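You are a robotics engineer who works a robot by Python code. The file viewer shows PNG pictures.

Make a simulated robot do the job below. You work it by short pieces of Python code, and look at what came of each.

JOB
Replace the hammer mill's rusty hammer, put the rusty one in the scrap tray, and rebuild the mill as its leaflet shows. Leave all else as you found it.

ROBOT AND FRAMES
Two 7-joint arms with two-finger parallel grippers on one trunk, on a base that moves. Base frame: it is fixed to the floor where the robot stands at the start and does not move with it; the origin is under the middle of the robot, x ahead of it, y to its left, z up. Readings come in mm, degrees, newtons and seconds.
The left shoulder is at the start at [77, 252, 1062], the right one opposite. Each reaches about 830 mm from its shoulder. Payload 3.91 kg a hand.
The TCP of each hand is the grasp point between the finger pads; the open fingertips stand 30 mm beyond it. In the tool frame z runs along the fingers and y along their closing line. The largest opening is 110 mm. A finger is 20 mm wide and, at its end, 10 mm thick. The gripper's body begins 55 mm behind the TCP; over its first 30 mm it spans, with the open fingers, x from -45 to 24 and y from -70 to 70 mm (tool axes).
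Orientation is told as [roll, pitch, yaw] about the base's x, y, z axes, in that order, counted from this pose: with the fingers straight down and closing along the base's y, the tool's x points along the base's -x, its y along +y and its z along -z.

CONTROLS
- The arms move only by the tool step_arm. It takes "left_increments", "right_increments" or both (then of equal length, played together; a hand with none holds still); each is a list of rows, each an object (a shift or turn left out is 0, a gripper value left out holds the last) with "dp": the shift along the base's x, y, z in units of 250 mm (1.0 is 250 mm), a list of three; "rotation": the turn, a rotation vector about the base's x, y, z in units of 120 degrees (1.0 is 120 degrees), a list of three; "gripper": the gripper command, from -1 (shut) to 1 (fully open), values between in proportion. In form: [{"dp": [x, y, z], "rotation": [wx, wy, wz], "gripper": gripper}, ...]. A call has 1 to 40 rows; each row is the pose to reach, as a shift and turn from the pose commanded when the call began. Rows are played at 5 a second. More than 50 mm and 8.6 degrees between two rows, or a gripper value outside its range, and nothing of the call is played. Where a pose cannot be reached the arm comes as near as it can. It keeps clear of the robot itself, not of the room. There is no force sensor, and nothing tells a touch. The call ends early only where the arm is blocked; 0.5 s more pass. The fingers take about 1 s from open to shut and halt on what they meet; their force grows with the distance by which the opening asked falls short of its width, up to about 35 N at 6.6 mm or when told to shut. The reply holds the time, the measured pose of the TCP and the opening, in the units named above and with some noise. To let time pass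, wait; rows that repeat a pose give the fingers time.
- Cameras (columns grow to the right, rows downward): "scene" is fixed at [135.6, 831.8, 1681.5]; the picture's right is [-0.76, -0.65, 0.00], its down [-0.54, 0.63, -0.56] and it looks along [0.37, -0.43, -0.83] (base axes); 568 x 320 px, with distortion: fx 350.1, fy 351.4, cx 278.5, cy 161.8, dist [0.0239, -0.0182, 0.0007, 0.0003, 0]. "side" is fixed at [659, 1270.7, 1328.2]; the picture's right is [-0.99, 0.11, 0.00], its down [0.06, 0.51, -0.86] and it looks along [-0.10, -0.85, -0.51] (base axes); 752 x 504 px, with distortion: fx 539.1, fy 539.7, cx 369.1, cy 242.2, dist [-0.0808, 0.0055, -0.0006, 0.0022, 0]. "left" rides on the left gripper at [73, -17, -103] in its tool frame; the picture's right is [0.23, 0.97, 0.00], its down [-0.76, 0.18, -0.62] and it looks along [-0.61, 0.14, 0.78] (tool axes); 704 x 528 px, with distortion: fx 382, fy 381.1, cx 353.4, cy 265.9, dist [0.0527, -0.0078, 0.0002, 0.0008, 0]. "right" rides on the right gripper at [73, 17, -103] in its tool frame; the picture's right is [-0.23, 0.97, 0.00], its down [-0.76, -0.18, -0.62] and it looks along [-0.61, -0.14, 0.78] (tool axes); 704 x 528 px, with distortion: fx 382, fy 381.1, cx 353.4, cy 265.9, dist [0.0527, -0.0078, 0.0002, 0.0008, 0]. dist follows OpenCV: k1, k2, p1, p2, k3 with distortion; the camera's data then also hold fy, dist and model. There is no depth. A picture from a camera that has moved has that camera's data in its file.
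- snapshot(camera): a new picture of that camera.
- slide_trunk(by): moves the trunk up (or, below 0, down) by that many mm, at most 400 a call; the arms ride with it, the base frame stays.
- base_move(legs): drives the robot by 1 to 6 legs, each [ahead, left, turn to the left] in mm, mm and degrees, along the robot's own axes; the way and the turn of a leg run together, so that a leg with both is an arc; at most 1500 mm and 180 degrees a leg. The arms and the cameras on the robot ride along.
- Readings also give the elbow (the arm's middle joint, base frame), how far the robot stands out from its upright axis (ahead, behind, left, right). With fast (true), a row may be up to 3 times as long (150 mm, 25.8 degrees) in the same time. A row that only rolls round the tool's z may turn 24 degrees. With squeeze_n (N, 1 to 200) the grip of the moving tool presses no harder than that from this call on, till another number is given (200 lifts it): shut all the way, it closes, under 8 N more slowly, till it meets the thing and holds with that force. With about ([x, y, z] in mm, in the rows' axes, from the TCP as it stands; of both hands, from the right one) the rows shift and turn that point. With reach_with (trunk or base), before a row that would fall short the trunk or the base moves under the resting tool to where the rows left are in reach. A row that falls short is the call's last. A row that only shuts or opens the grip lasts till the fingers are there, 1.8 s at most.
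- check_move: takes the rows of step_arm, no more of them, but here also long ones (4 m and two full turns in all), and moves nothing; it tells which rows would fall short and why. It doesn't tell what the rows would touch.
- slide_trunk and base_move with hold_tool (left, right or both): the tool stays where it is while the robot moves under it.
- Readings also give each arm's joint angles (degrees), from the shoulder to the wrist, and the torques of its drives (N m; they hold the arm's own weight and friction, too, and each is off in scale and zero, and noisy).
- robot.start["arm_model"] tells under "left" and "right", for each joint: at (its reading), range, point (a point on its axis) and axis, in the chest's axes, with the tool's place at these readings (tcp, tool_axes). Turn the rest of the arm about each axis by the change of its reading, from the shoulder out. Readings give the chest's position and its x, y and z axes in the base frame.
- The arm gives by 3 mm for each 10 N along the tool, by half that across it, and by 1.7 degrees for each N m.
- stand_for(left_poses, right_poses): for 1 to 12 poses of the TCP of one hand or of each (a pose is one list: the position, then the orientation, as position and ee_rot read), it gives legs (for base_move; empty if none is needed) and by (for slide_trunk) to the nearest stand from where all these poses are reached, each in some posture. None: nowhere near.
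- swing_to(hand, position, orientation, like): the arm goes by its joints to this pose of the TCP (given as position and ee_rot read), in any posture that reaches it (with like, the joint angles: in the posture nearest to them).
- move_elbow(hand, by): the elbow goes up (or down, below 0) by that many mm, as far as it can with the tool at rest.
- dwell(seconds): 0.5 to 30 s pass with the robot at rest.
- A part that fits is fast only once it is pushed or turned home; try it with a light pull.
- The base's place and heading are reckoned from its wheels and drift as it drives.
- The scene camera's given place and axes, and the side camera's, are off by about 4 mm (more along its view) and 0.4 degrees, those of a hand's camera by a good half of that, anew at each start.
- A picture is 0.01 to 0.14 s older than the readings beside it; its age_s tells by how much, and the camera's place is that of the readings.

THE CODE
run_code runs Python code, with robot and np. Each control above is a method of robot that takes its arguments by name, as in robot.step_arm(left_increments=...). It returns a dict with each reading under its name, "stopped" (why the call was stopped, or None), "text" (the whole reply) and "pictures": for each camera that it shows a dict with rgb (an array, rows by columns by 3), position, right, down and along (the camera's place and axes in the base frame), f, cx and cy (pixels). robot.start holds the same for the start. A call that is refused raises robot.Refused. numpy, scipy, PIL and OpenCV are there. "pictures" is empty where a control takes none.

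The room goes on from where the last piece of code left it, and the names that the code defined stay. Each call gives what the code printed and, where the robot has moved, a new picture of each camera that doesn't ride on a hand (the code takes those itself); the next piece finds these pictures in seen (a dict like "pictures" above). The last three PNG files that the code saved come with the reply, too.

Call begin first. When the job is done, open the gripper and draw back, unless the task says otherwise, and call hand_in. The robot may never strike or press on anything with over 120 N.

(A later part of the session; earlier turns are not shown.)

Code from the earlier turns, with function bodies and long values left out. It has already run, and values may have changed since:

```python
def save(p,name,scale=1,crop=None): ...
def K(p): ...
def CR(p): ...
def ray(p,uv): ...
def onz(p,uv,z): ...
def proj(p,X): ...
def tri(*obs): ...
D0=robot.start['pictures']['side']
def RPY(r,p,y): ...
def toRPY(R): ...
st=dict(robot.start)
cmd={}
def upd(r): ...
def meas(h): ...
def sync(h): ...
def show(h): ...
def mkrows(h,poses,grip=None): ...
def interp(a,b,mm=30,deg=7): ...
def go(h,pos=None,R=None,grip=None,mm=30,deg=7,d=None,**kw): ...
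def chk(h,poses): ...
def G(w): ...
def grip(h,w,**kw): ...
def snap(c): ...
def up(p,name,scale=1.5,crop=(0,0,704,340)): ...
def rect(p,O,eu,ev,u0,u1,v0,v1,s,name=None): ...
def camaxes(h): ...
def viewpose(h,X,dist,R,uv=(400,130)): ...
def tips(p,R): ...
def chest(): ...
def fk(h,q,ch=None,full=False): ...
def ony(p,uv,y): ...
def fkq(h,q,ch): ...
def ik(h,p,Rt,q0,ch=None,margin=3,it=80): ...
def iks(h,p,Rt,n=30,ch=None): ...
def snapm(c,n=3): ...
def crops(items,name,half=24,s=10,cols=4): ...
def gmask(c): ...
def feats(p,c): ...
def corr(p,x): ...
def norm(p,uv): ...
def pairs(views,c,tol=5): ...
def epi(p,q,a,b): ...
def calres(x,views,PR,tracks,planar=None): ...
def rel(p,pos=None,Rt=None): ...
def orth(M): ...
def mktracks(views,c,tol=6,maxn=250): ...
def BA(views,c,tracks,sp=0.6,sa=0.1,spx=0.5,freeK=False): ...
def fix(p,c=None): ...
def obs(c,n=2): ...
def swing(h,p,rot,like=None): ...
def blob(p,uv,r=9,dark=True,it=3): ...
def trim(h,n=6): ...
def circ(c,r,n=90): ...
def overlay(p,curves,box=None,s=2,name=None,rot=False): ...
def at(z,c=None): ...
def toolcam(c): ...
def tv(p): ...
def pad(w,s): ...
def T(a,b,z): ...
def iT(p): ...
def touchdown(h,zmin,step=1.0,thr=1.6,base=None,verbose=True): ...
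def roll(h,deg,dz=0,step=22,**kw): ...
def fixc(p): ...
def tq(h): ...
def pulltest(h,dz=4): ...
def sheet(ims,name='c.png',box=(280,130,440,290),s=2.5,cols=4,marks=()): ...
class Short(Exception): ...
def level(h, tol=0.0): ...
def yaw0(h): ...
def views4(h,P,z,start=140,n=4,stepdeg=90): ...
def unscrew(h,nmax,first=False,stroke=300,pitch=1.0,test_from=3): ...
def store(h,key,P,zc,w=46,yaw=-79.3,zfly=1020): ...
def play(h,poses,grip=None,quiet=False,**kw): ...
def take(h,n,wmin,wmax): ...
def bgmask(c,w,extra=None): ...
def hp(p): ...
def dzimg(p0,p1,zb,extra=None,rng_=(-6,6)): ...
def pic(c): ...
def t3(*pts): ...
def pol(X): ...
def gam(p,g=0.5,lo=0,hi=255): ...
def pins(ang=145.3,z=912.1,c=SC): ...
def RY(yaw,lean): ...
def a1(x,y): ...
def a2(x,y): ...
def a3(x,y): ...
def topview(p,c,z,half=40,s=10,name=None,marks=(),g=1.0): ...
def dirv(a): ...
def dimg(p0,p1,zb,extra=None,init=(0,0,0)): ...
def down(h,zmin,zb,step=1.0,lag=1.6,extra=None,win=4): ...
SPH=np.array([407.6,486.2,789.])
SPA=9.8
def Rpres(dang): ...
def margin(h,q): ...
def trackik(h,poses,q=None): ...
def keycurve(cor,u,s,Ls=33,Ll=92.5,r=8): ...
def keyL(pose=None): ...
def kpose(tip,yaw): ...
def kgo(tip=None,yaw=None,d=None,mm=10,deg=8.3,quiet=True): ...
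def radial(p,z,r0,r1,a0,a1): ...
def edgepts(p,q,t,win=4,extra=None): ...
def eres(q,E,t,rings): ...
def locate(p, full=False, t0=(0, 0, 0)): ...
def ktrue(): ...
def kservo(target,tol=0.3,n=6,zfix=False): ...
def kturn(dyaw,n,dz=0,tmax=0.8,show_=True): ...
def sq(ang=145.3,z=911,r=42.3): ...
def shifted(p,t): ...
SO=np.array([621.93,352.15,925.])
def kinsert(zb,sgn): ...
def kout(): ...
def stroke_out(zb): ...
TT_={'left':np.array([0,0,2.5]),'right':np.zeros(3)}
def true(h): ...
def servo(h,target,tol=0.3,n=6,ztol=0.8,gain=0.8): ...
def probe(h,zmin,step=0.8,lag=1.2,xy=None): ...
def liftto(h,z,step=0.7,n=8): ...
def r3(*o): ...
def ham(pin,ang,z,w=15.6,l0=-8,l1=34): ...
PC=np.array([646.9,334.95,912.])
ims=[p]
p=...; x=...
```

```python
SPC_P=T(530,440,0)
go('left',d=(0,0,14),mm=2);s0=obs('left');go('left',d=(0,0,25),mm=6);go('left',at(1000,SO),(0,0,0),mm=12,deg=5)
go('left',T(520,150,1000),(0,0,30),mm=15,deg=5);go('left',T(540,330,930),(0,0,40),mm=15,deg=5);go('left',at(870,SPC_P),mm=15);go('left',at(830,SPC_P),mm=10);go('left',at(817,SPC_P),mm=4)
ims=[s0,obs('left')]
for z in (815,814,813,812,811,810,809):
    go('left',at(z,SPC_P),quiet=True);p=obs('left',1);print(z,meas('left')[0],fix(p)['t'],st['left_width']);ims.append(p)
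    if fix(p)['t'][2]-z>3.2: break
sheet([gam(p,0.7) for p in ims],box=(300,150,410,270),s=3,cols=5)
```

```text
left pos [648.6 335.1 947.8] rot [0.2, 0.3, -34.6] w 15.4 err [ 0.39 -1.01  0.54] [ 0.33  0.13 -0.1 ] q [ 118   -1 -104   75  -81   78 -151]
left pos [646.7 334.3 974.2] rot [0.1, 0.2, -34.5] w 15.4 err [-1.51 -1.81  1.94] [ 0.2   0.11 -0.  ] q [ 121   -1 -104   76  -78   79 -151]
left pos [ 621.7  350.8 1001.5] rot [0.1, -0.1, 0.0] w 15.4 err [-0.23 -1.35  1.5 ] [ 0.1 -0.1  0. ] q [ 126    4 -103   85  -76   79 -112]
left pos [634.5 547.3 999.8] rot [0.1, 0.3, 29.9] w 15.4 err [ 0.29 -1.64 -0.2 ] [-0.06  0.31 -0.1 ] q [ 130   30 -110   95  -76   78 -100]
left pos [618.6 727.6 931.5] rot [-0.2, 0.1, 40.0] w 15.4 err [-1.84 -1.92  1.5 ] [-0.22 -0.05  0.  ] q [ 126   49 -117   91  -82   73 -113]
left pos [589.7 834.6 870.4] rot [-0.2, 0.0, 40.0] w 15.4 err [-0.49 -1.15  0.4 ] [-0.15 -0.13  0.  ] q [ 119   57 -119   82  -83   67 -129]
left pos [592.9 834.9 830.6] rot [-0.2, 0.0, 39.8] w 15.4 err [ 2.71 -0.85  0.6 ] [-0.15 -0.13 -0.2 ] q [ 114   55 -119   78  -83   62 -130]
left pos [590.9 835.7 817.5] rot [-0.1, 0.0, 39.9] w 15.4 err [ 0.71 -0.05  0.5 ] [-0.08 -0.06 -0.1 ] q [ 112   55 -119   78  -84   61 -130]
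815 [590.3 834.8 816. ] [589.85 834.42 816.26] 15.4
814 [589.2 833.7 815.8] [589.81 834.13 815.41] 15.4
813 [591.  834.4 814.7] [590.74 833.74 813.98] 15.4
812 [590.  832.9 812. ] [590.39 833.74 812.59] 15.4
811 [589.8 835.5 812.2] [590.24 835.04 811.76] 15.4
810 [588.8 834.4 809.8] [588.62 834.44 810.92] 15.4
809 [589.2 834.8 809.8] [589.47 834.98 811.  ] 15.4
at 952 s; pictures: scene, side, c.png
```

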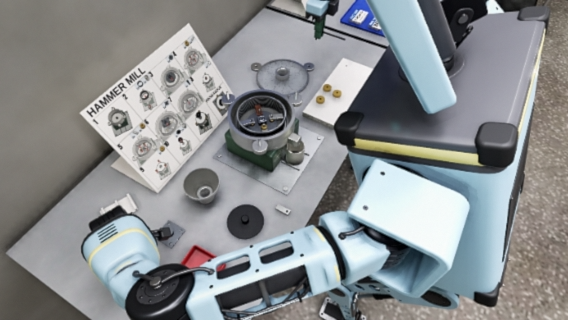

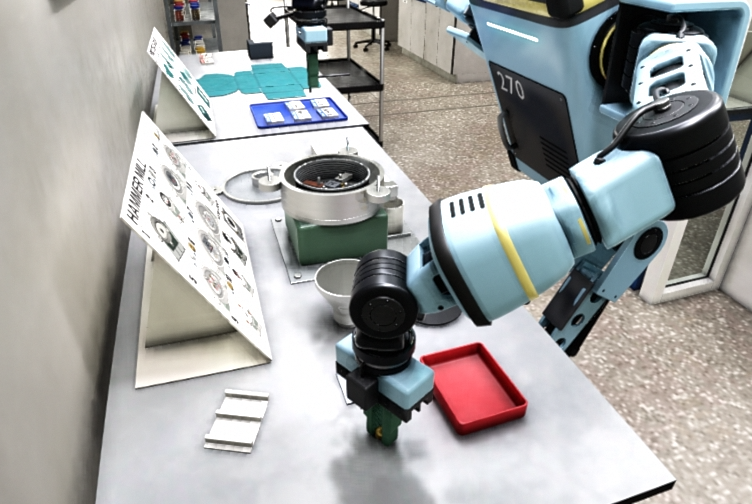

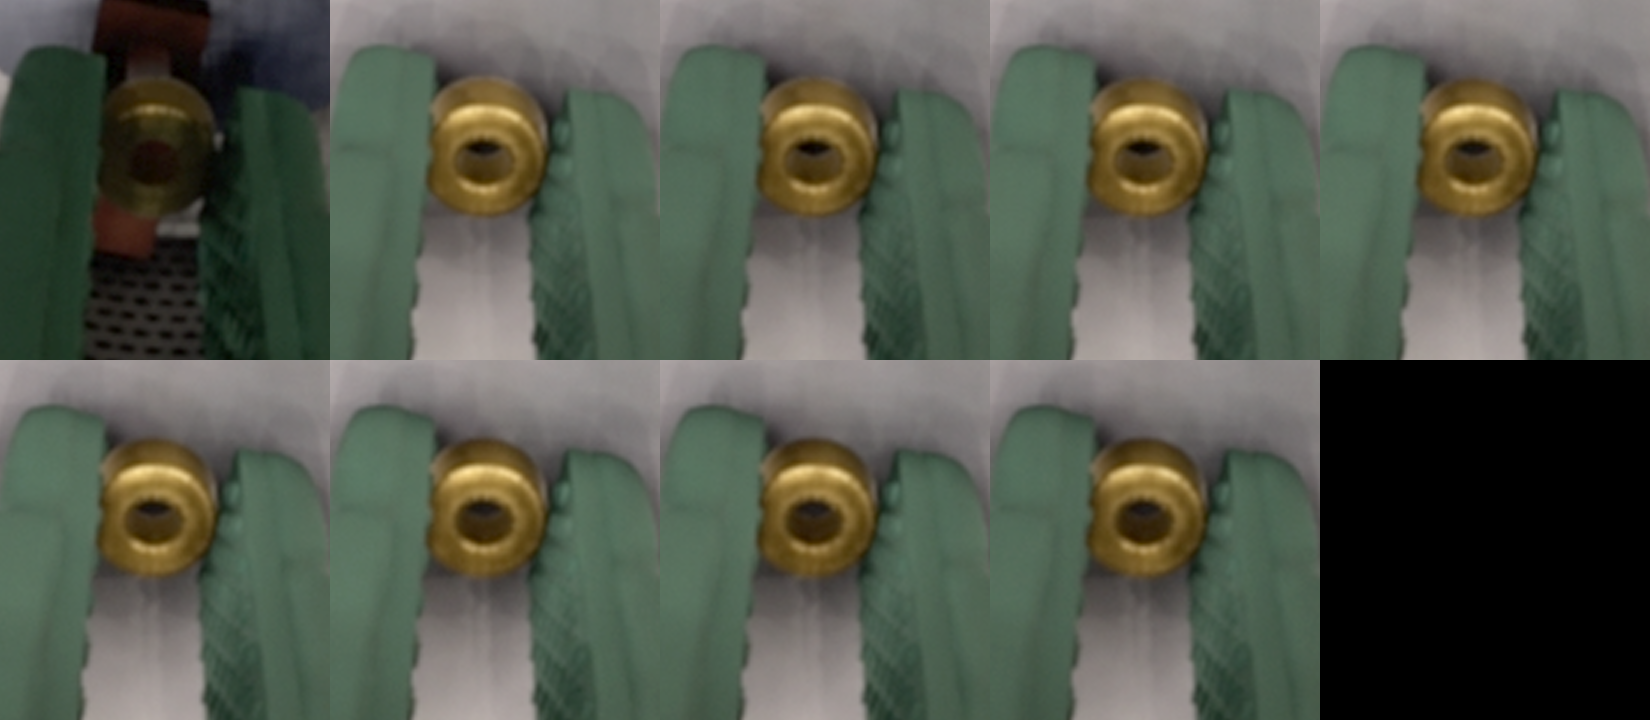

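```python
go('left',at(810,SPC_P));grip('left',26);SPC_OFF=cmd['left'];sp_a=obs('left');go('left',d=(0,0,40),mm=8);sp_b=obs('left')
go('left',T(520,330,1000),(0,0,20));go('left',T(500,100,1005),(0,0,0));go('left',at(1000,SO),(0,0,-34.5),grip=G(25))
HG=PC+13*dirv(-34.7)
go('left',at(955,HG),mm=10);servo('left',at(945,HG));x,p=true('left')
ims=[overlay(gam(shifted(p,TT_['left']),0.6),[ham(PC,-34.7,898),circ(at(912,PC),2)],(290,120,420,260),5)]
go('left',d=(0,0,-12),mm=3);servo('left',at(929,HG))
x,p,hit=probe('left',919,xy=HG)
ims.append(overlay(gam(shifted(p,TT_['left']),0.6),[ham(PC,-34.7,898),circ(at(912,PC),2)],(290,120,420,260),5));save(np.hstack(ims),'c.png')
```

```text
left pos [589.4 834.3 809.8] rot [0.1, 0.0, 39.9] w 15.4 err [-0.79 -1.45 -0.2 ] [ 0.08  0.06 -0.1 ] q [ 112   54 -119   77  -84   60 -130]
left pos [589.5 834.2 809.8] rot [0.1, 0.0, 39.9] w 26.6 err [-0.69 -1.55 -0.2 ] [ 0.08  0.06 -0.1 ] q [ 112   54 -119   77  -84   60 -130]
left pos [590.2 835.4 851.8] rot [-0.1, 0.0, 39.8] w 26.6 err [ 0.01 -0.35  1.8 ] [-0.08 -0.06 -0.2 ] q [ 116   57 -117   81  -84   65 -129]
left pos [ 601.3  725.4 1003.7] rot [0.3, 0.1, 20.1] w 26.6 err [ 0.51 -0.41  3.7 ] [0.25 0.2  0.1 ] q [ 135   53 -115   96  -78   81 -131]
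left pos [ 622.7  494.8 1006.2] rot [0.1, -0.2, -0.1] w 26.6 err [-1.14 -1.29  1.2 ] [ 0.1 -0.2 -0.1] q [ 130   25 -108   97  -76   78 -123]
left pos [622.1 350.7 999.9] rot [0.0, 0.1, -34.4] w 26.6 err [ 0.17 -1.45 -0.1 ] [0.06 0.08 0.1 ] q [ 126    4 -103   86  -76   80 -147]
left pos [658.4 325.1 956.1] rot [0.0, 0.1, -34.4] w 24.8 err [ 0.81 -2.45  1.1 ] [0.06 0.08 0.1 ] q [ 120   -3 -104   71  -78   78 -153]
servo 5 [657.44 328.24 944.58] cmd [657.68 329.42 940.19]
left pos [656.4 328.2 929.5] rot [0.0, 0.1, -34.4] w 24.8 err [-1.28 -1.22  1.31] [0.06 0.08 0.1 ] q [ 118   -3 -106   71  -80   76 -152]
servo 5 [658.28 327.2  929.01] cmd [657.89 328.8  925.32]
probe hit 924.5:928.51(657.1,326.7) 923.7:927.45(657.4,327.5) 922.9:926.48(657.5,327.5) 922.1:925.90(657.5,327.5) 921.3:925.36(657.5,327.5) 920.5:923.93(658.2,328.1) 919.7:923.96(657.5,327.3) 918.9:922.75(657.1,327.1) 918.1:922.18(657.9,327.7) 917.3:921.21(658.0,327.8) 916.5:920.59(657.9,327.7) 915.7:920.13(657.9,327.7) 914.9:920.03(657.7,327.4) 914.1:920.04(657.6,327.4)
at 977 s; pictures: scene, side, c.png
```

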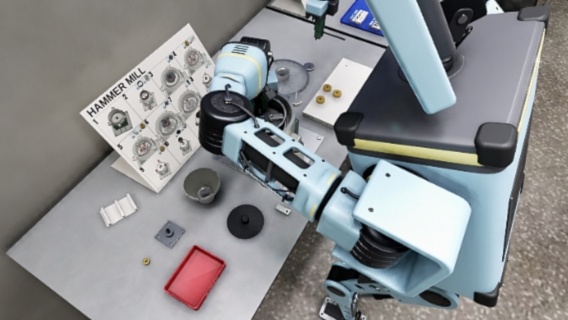

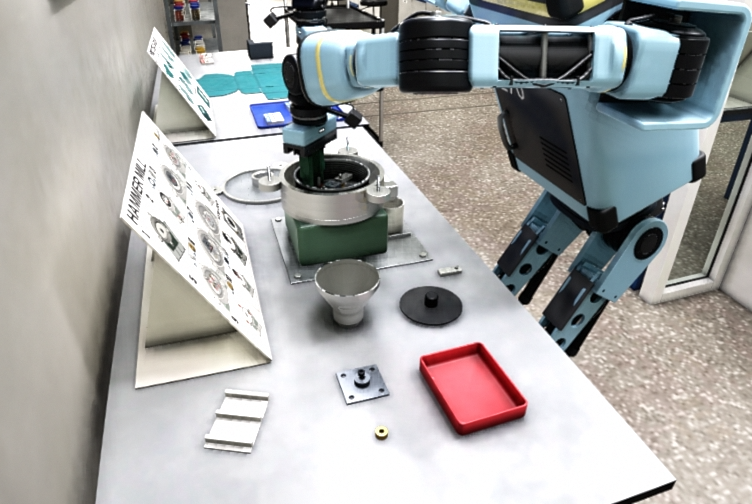

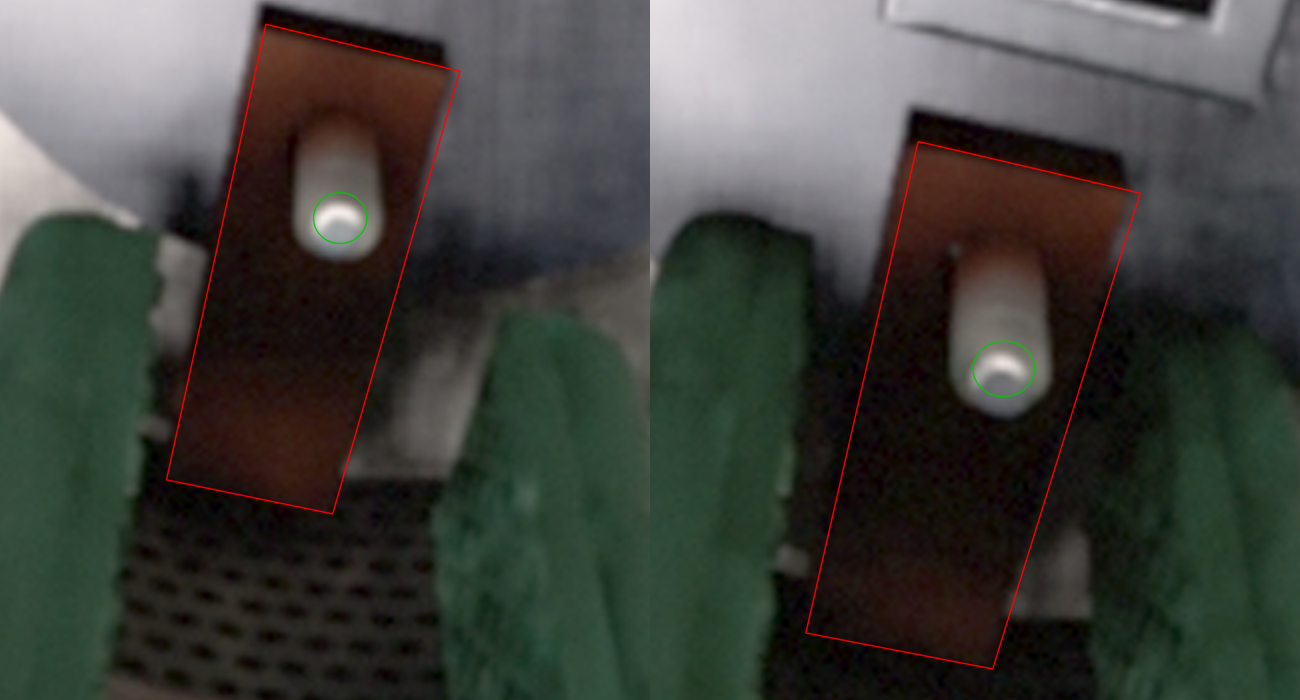

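```python
liftto('left',920.4)
take('left',15,13,17.5);x,p=true('left');HAM_ON=x.copy();print(x);ims=[p];ru0=p
for dz in (3,4,6,6,6):
    go('left',d=(0,0,dz),mm=1.5,quiet=True);x,p=true('left');print(x,cmd['left'][0],st['left_width']);ims.append(p)
ru1=p;sheet([gam(p,0.55) for p in ims],box=(300,120,410,260),s=4,cols=3)
```

```text
at [656.67 327.57 920.58] cmd [657.27 329.24 918.32]
grip 15.7
[656.65 327.54 921.35]
[656.71 327.47 923.74] [657.27 329.24 921.32] 15.7
[656.81 327.6  927.39] [657.27 329.24 925.32] 15.7
[656.53 327.38 934.12] [657.27 329.24 931.32] 15.7
[656.46 327.29 940.23] [657.27 329.24 937.32] 15.7
[657.   327.55 946.47] [657.27 329.24 943.32] 15.7
at 986 s; pictures: scene, side, c.png
```

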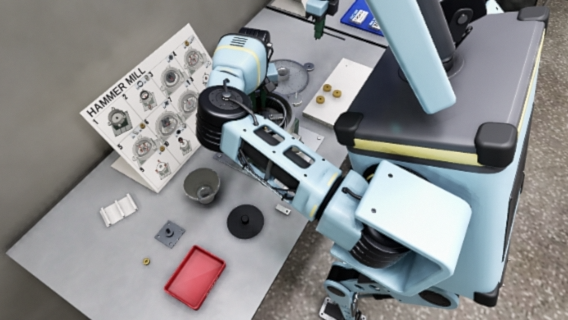

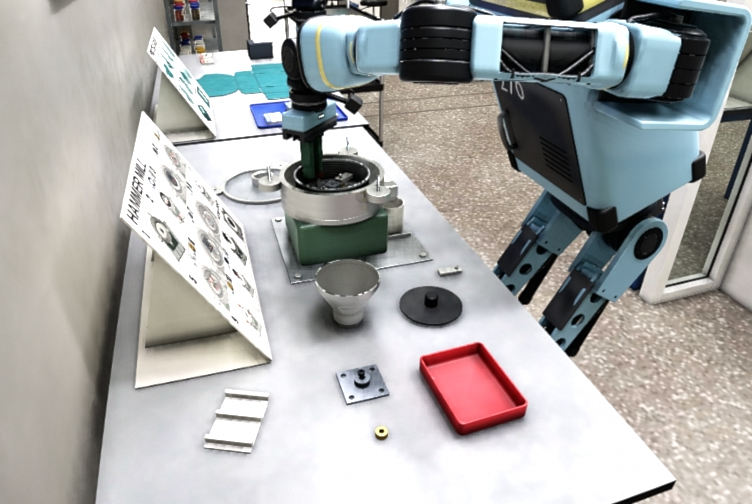

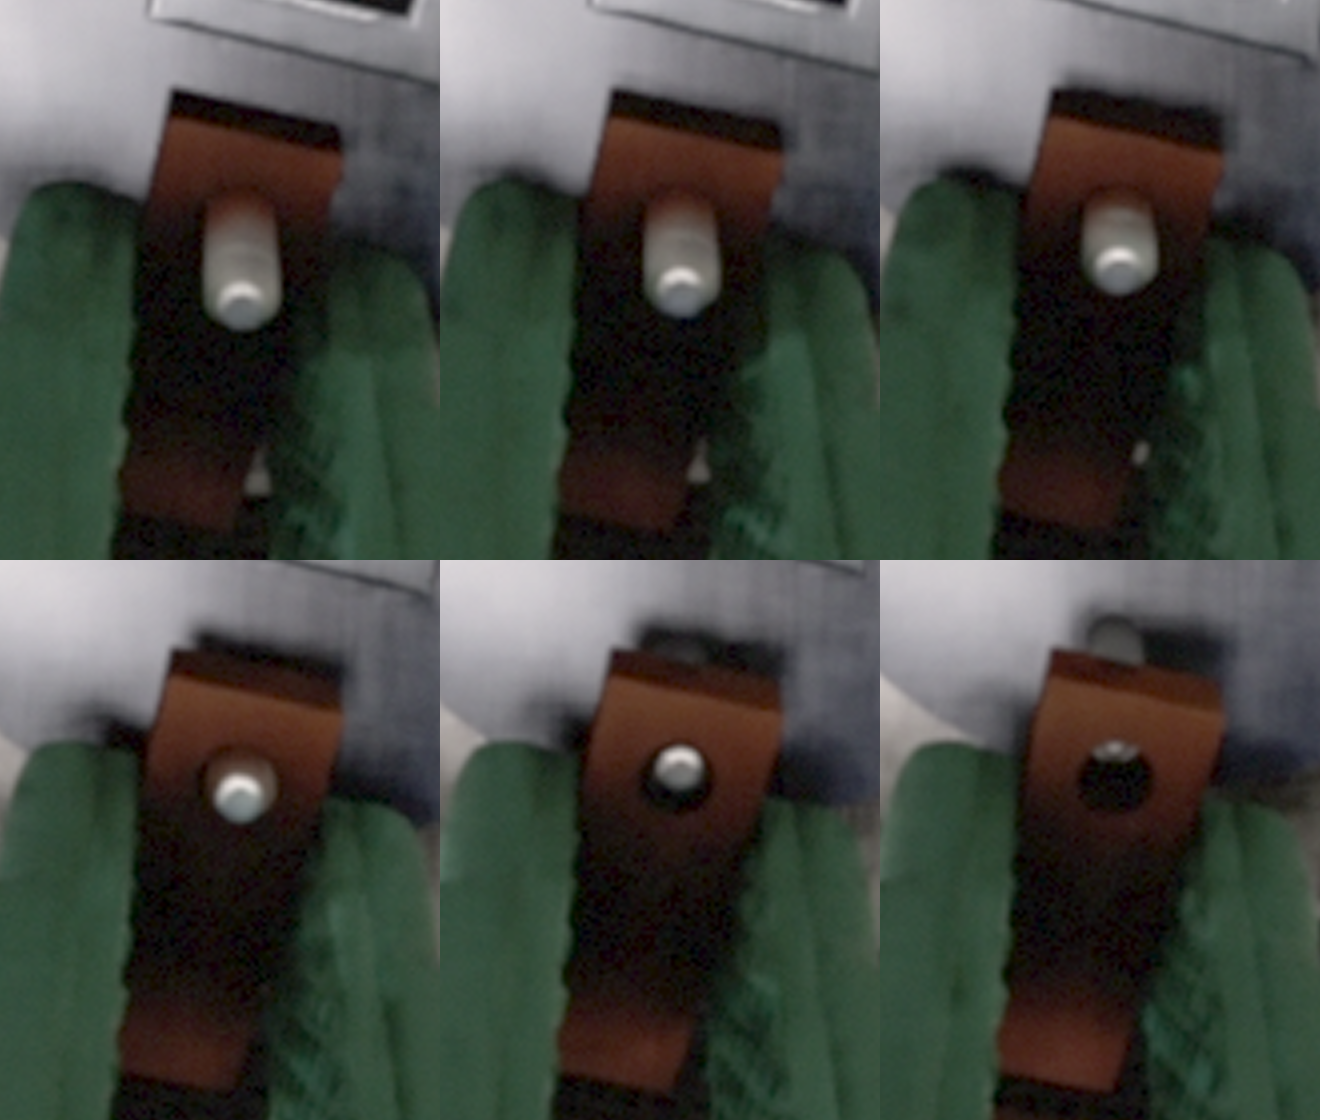

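```python
TRC=np.mean([onz(D0,uv,801) for uv in[(420,357),(481,343),(526,405),(461,432)]],0)+(0,5,0);print(TRC,iT(TRC))
go('left',d=(0,0,25),mm=6);go('left',at(1000,SO),(0,0,0),mm=12,deg=5)
go('left',T(500,150,1000),(0,0,30),mm=15,deg=5);go('left',T(440,370,930),(0,0,40),mm=15,deg=5);go('left',at(880,TRC),(0,0,45),mm=15)
p=obs('left');overlay(fix(p),[at(784,TRC),circ(at(784,TRC),35)],None,1.8,'c.png');
```

```text
[464.84 774.89 801.  ] [395.52 403.47 801.  ]
left pos [656.1 326.4 968.6] rot [0.0, 0.1, -34.4] w 15.7 err [-1.17 -2.84  0.28] [0.06 0.08 0.1 ] q [ 122   -3 -104   72  -77   79 -153]
left pos [ 620.6  352.3 1000.4] rot [0.1, 0.1, 0.0] w 15.7 err [-1.33  0.15  0.4 ] [ 0.1  0.1 -0. ] q [ 128    4 -105   85  -74   78 -113]
left pos [ 613.8  544.8 1001.5] rot [0.0, 0.3, 29.9] w 15.7 err [-0.76 -0.43  1.5 ] [-0.15  0.26 -0.1 ] q [ 132   32 -112  100  -76   77  -98]
left pos [514.7 747.8 930.5] rot [0.4, 0.3, 39.9] w 15.7 err [-0.05 -2.46  0.5 ] [ 0.11  0.49 -0.1 ] q [ 132   67 -121  112  -89   74 -108]
left pos [464.2 772.4 879.8] rot [0.1, 0.2, 44.8] w 15.7 err [-0.64 -2.49 -0.2 ] [-0.07  0.21 -0.2 ] q [ 127   76 -124  117  -97   70 -105]
at 998 s; pictures: scene, side, c.png
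```

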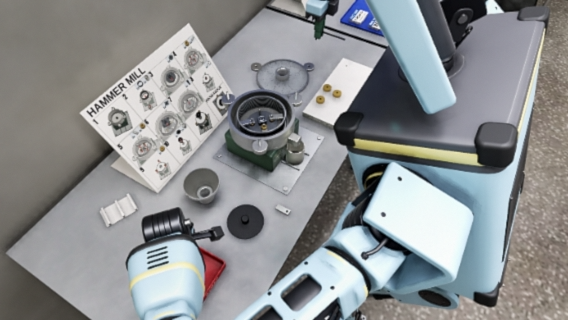

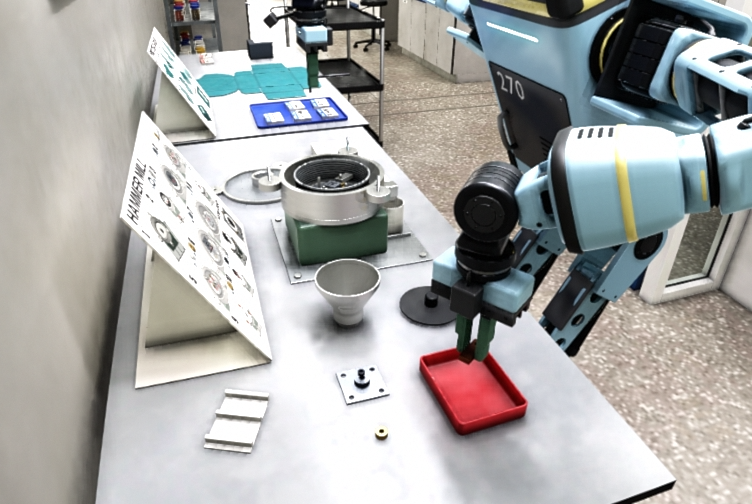

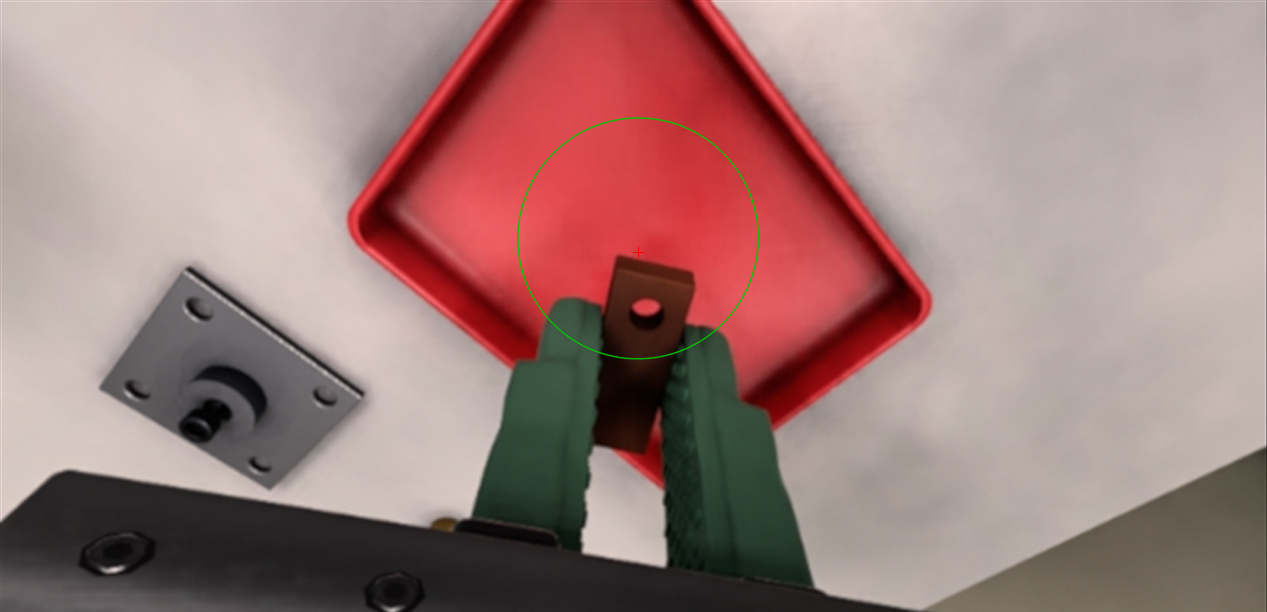

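```python
go('left',at(835,TRC),mm=12);go('left',at(820,TRC),mm=4)
zc=down('left',808,795,extra=[[x,y,z] for x in(-25,25) for y in(-12,12) for z in(15,34)])
```

```text
left pos [463.9 773.1 835.8] rot [0.1, 0.2, 44.8] w 15.7 err [-0.94 -1.79  0.8 ] [-0.07  0.21 -0.2 ] q [ 118   74 -122  114 -100   65 -104]
left pos [464.4 772.6 822.1] rot [0.1, 0.2, 44.8] w 15.7 err [-0.44 -2.29  2.1 ] [-0.07  0.21 -0.2 ] q [ 116   72 -122  112 -102   62 -103]
down hit True 819.0:820.0(0.0,0.0|822.2) 818.0:818.4(0.0,0.2|819.5) 817.0:817.6(0.0,0.1|817.7) 816.0:816.9(-0.1,0.2|817.7) 815.0:816.4(0.0,0.2|817.9) 814.0:815.3(-0.0,0.2|815.6) 813.0:814.6(0.0,0.3|815.5) 812.0:814.6(0.0,0.3|815.4) 811.0:814.6(0.1,0.3|815.4)
at 1005 s; pictures: scene, side
```

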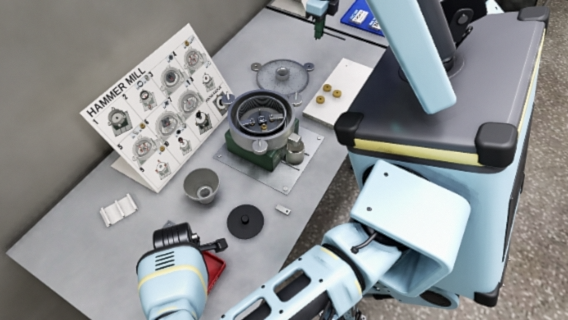

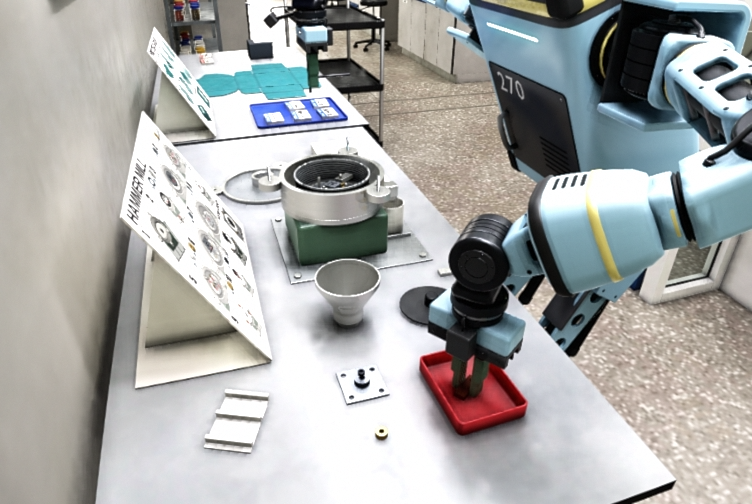

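```python
go('left',at(813.5,TRC));grip('left',28);go('left',d=(0,0,50),mm=10);tr1=obs('left')
go('left',T(390,300,900),(0,0,20));go('left',T(345,190,900),(0,0,9.8))
SG=SPH+13*dirv(SPA)
go('left',at(880,SG),mm=15);go('left',at(840,SG),mm=10);go('left',at(828,SG),mm=5)
p=obs('left');save(tr1['rgb'][:340],'l.png',1.2);topview(fixc(p),SG,788.5,30,14,'c.png',[SPH,ham(SPH,SPA,789)]);
```

```text
left pos [464.9 773.1 815.4] rot [0.1, 0.1, 44.8] w 15.7 err [ 0.06 -1.79  1.9 ] [ 0.    0.14 -0.2 ] q [ 115   72 -122  112 -102   62 -103]
left pos [463.7 774.5 813.8] rot [0.1, 0.1, 44.8] w 28.4 err [-1.14 -0.39  0.3 ] [ 0.    0.14 -0.2 ] q [ 114   72 -122  112 -102   61 -103]
left pos [464.2 772.9 865.7] rot [0.1, 0.1, 44.8] w 28.4 err [-0.64 -1.99  2.2 ] [ 0.    0.14 -0.2 ] q [ 119   76 -118  116  -99   69 -104]
left pos [478.4 667.7 901.5] rot [0.3, 0.1, 20.0] w 28.4 err [-0.22 -4.49  1.5 ] [ 0.25  0.2  -0.  ] q [ 122   64 -116  125  -98   73 -109]
left pos [452.8 555.3 900.9] rot [0.3, 0.3, 10.0] w 28.4 err [-2.02 -0.45  0.9 ] [0.24 0.35 0.2 ] q [ 120   47 -114  134 -100   73  -94]
left pos [419.5 486.9 880.8] rot [0.2, 0.3, 10.1] w 28.4 err [-0.91 -1.51  0.8 ] [0.15 0.33 0.3 ] q [ 115   34 -114  137 -106   74  -76]
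left pos [420.1 487.3 840.9] rot [0.1, 0.4, 9.9] w 28.4 err [-0.31 -1.11  0.9 ] [0.03 0.41 0.1 ] q [ 110   33 -117  134 -112   72  -76]
left pos [420.6 486.9 828. ] rot [0.1, 0.4, 10.0] w 28.4 err [ 0.19 -1.51  0.  ] [0.03 0.41 0.2 ] q [ 110   33 -119  132 -114   70  -76]
at 1014 s; pictures: scene, side, l.png, c.png
```

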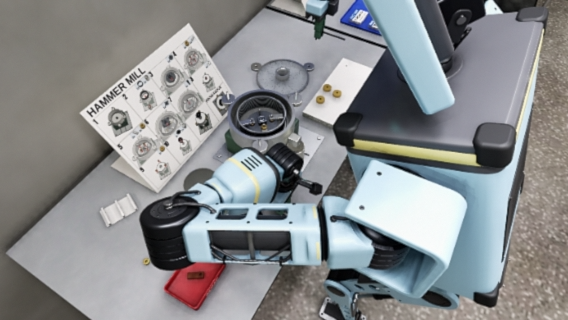

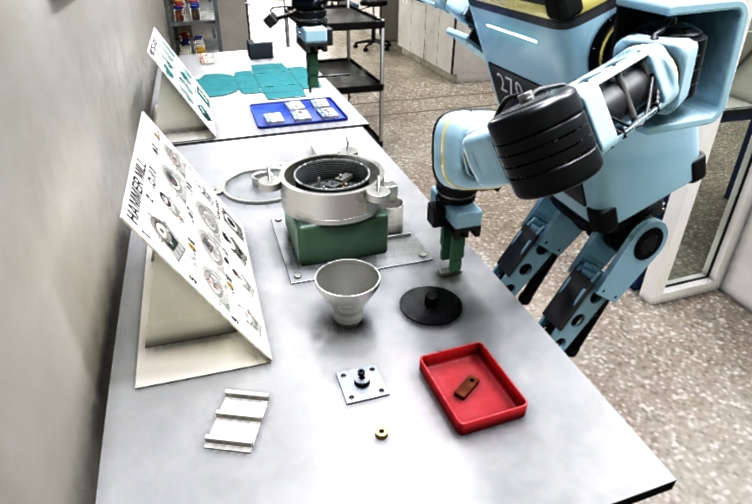

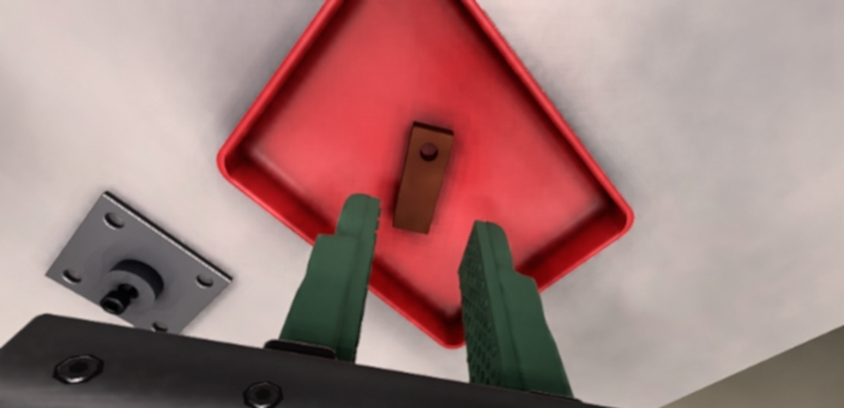

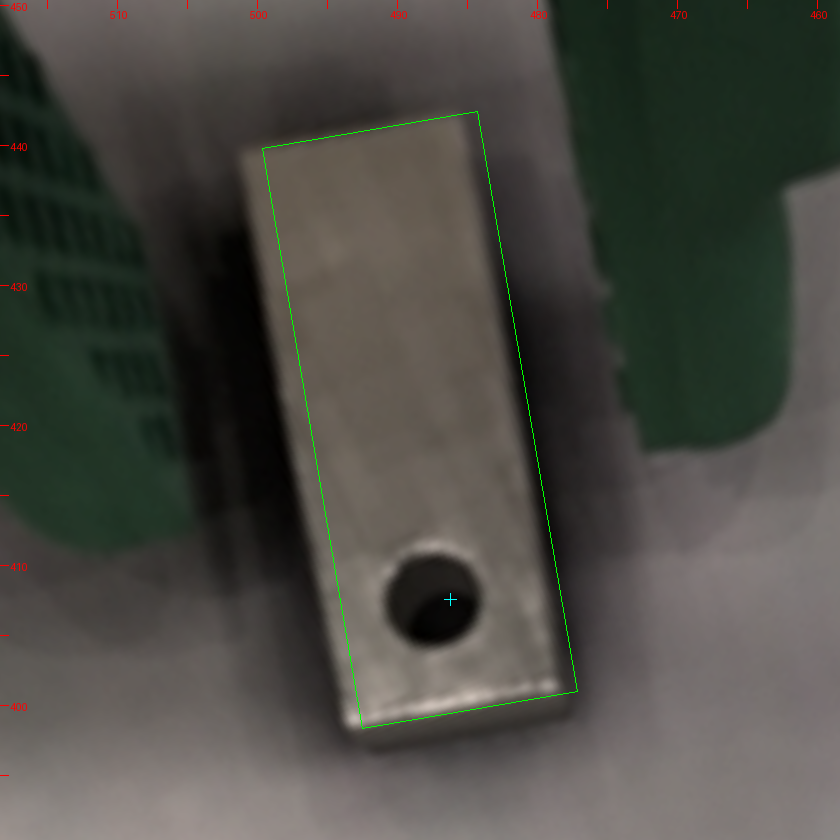

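```python
SG=SG+(0.1,1.4,0)
go('left',at(816,SG),mm=4)
zc=down('left',805,786,extra=[[0,0,20],[1,0,20],[0,1,20]],lag=1.4)
```

```text
left pos [420.1 488.9 816.9] rot [0.2, 0.4, 9.9] w 28.4 err [-0.41 -0.91  0.9 ] [0.13 0.43 0.1 ] q [ 108   33 -120  131 -116   70  -76]
down hit True 815.0:815.8(0.1,0.0|815.9) 814.0:813.7(-0.1,-1.3|814.4) 813.0:813.8(0.0,-0.7|814.0) 812.0:812.7(-0.1,-0.6|812.1) 811.0:811.6(-0.1,-0.6|811.2) 810.0:811.1(-0.2,-0.6|811.2) 809.0:810.2(-0.1,-0.6|810.6) 808.0:809.4(-0.0,-0.6|810.6) 807.0:809.4(-0.0,-0.6|810.6) 806.0:809.5(-0.0,-0.7|810.5)
at 1021 s; pictures: scene, side
```

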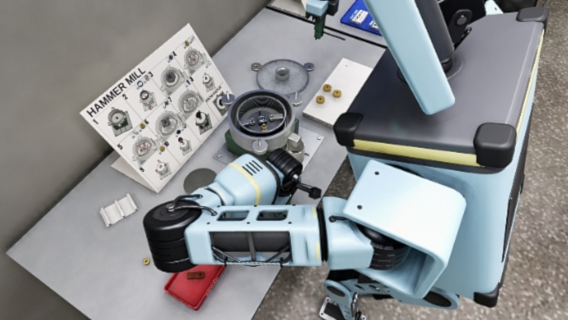

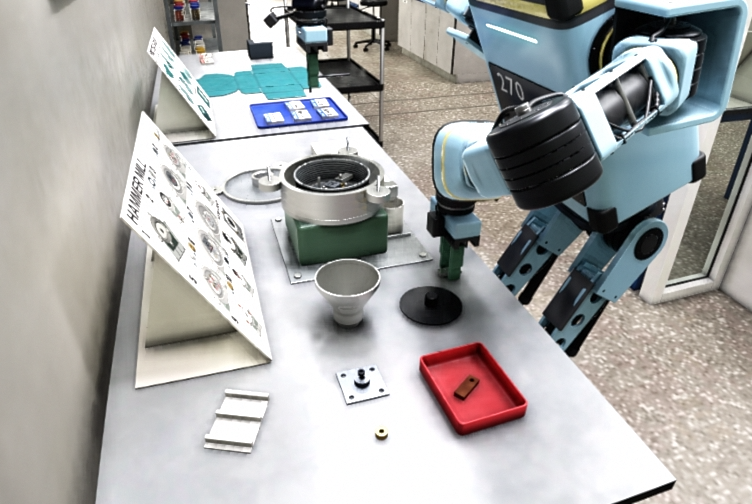

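```python
go('left',at(810.3,SG));take('left',15,13,17.5);go('left',d=(0,0,20),mm=4);nw=obs('left')
def toolplane(p,uv,z):
    tc=toolcam(p['cam']);return onz(tc,uv,z)
save(np.hstack([topview(gam(tv(p),0.55),(3,0),22.5,24,16) for p in (ru1,nw)]),'c.png')
```

```text
left pos [422.  488.9 810.7] rot [0.2, 0.4, 10.0] w 28.8 err [ 1.49 -0.91  0.4 ] [0.13 0.43 0.2 ] q [ 107   32 -120  131 -116   69  -76]
grip 15.5
left pos [419.4 487.1 832.7] rot [0.3, 0.4, 9.9] w 15.5 err [-1.11 -2.71  2.4 ] [0.23 0.45 0.1 ] q [ 110   33 -118  133 -114   71  -76]
at 1025 s; pictures: scene, side, c.png
```

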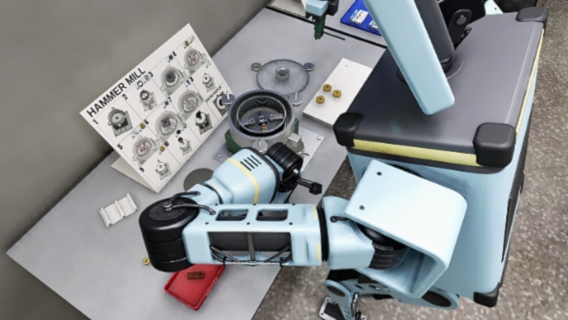

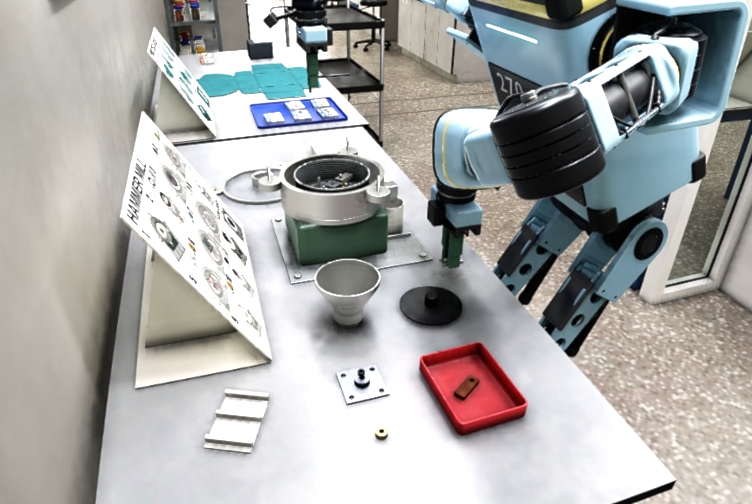

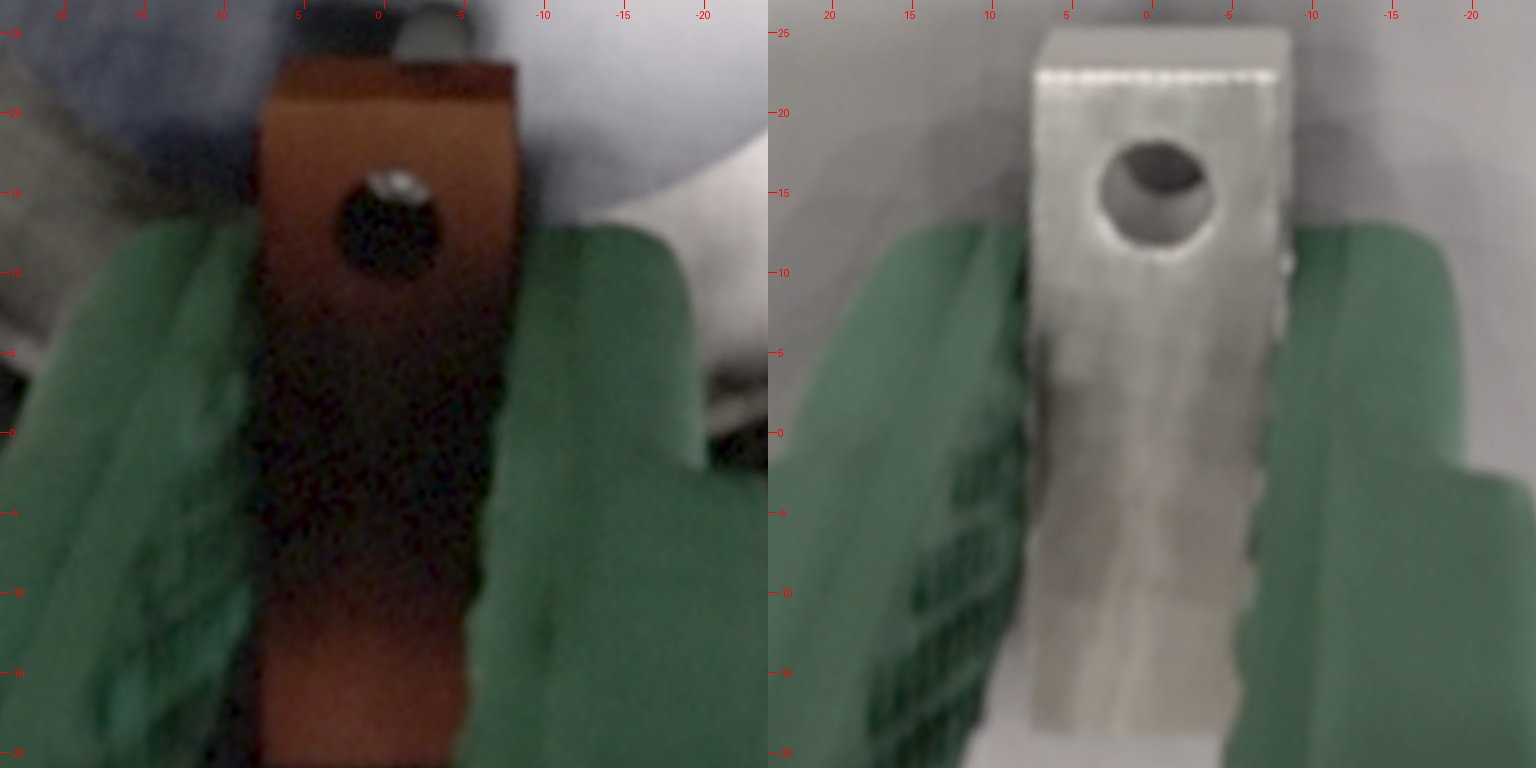

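```python
go('left',at(900,SG),mm=12);go('left',T(330,125,1000),mm=15);go('left',T(470,20,1003),(0,0,-10),mm=15,deg=5);go('left',at(1000,SO),(0,0,-34.5),mm=12,deg=5)
NH=np.array([658.3,326.4,0]);TT_['left']=np.array([0,-1,3.5])
go('left',at(965,NH),mm=8);servo('left',at(955,NH),n=3);go('left',d=(0,0,-6),mm=2);x=servo('left',at(946.5,NH),n=6,tol=0.35,gain=0.7)
x,p=true('left');print(x)
save(np.hstack([overlay(gam(tv(q),0.55),[],(300,120,410,260),5) for q in (ru1,p)]),'c.png')
```

```text
left pos [420.2 489.2 900.7] rot [0.0, 0.4, 9.9] w 15.5 err [-0.31 -0.61  0.7 ] [-0.07  0.39  0.1 ] q [ 118   35 -112  138 -102   74  -77]
left pos [ 452.2  487.1 1000.8] rot [0.2, 0.5, 10.0] w 15.5 err [ 0.05 -2.    0.8 ] [0.11 0.53 0.2 ] q [ 129   36 -101  134  -82   80  -85]
left pos [ 609.8  411.  1003.2] rot [0.1, -0.3, -9.9] w 15.5 err [ 0.59 -0.92  0.2 ] [ 0.05 -0.31  0.1 ] q [ 123   15  -99   95  -81   83 -122]
left pos [ 621.   351.2 1000.6] rot [0.1, 0.3, -34.2] w 15.5 err [-0.93 -0.95  0.6 ] [0.25 0.19 0.3 ] q [ 121    5  -97   85  -82   85 -146]
left pos [655.6 322.8 967.5] rot [-0.1, 0.2, -34.7] w 15.5 err [-2.7 -3.6  2.5] [ 0.03  0.22 -0.2 ] q [ 117   -3  -98   71  -84   83 -152]
servo 2 [657.9  326.86 955.4 ] cmd [659.28 326.99 951.91]
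left pos [660.7 324.8 947.1] rot [-0.1, 0.2, -34.7] w 15.5 err [ 1.42 -2.19  1.19] [ 0.03  0.22 -0.2 ] q [ 115   -3 -100   70  -85   82 -153]
servo 2 [658.36 326.1  946.93] cmd [659.06 327.61 942.94]
[658.38 326.09 946.92]
at 1038 s; pictures: scene, side, c.png
```

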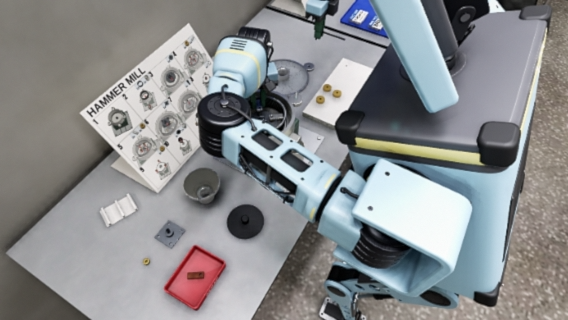

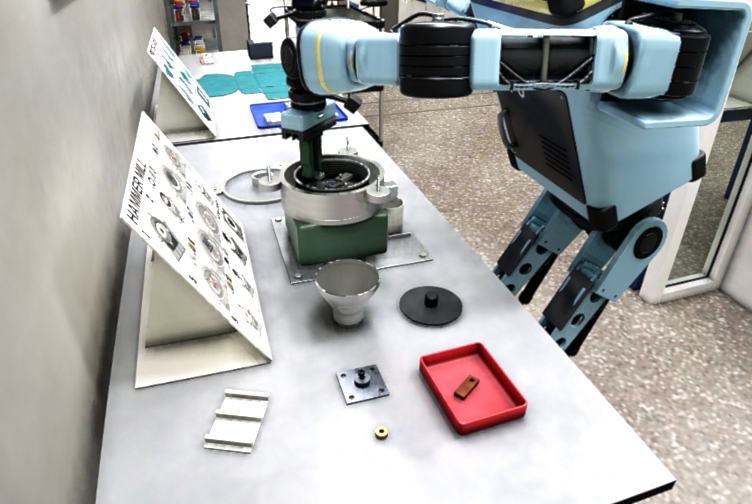

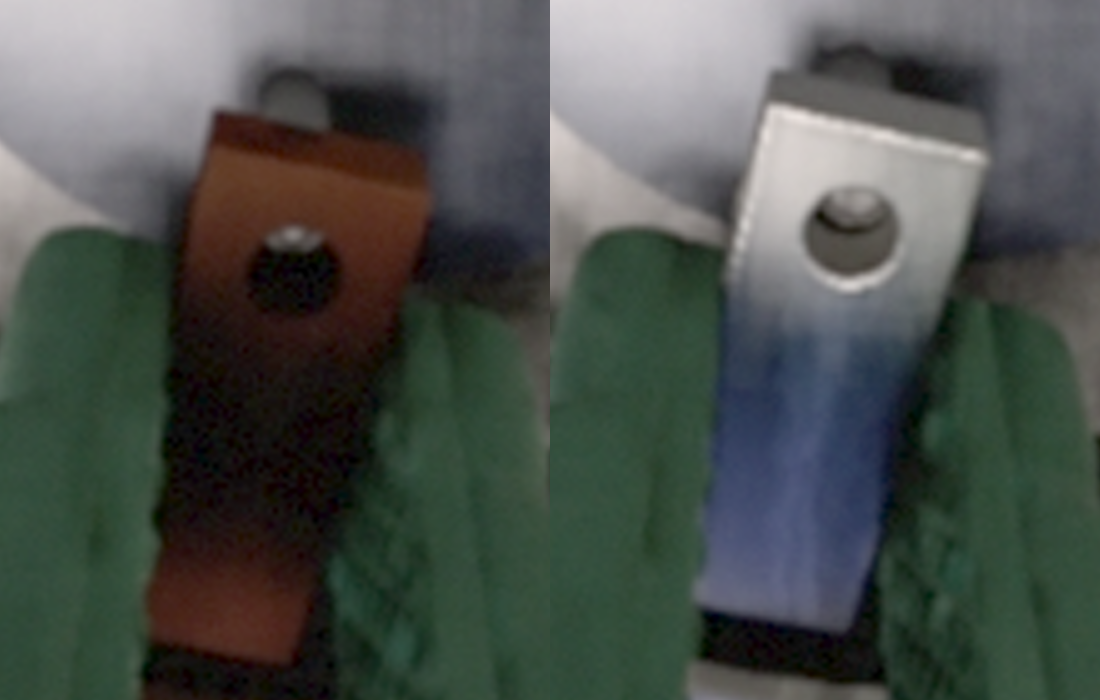

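```python
x,p,hit=probe('left',937,step=1.0,lag=1.6,xy=NH);ims=[p]
if not hit:
    x,p,hit=probe('left',924,step=1.5,lag=2.2,xy=NH);ims.append(p)
if not hit:
    x,p,hit=probe('left',919,step=0.7,lag=1.0);ims.append(p)
print(x,st['left_width']);sheet([gam(p,0.55) for p in ims],box=(300,120,410,260),s=4.5,cols=3)
```

```text
probe free 941.9:946.33(658.4,326.1) 940.9:944.39(658.4,326.2) 939.9:943.48(658.5,326.2) 938.9:942.80(658.5,326.2) 937.9:942.36(658.5,326.2) 936.9:941.11(658.5,326.2) 935.9:939.91(658.5,326.2) 934.9:938.12(658.3,326.1) 933.9:937.49(658.2,326.1) 932.9:936.72(658.3,327.2)
probe free 931.4:935.12(657.9,326.7) 929.9:934.15(657.9,326.6) 928.4:932.80(657.9,326.6) 926.9:931.07(657.9,326.7) 925.4:929.15(658.0,326.6) 923.9:928.13(658.0,326.6) 922.4:925.86(659.0,326.8) 920.9:924.95(658.5,326.1) 919.4:923.67(658.4,326.1)
probe hit 918.7:923.64(658.5,326.1) 918.0:923.65(658.5,326.1)
[658.45 326.09 923.65] 15.4
at 1048 s; pictures: scene, side, c.png
```

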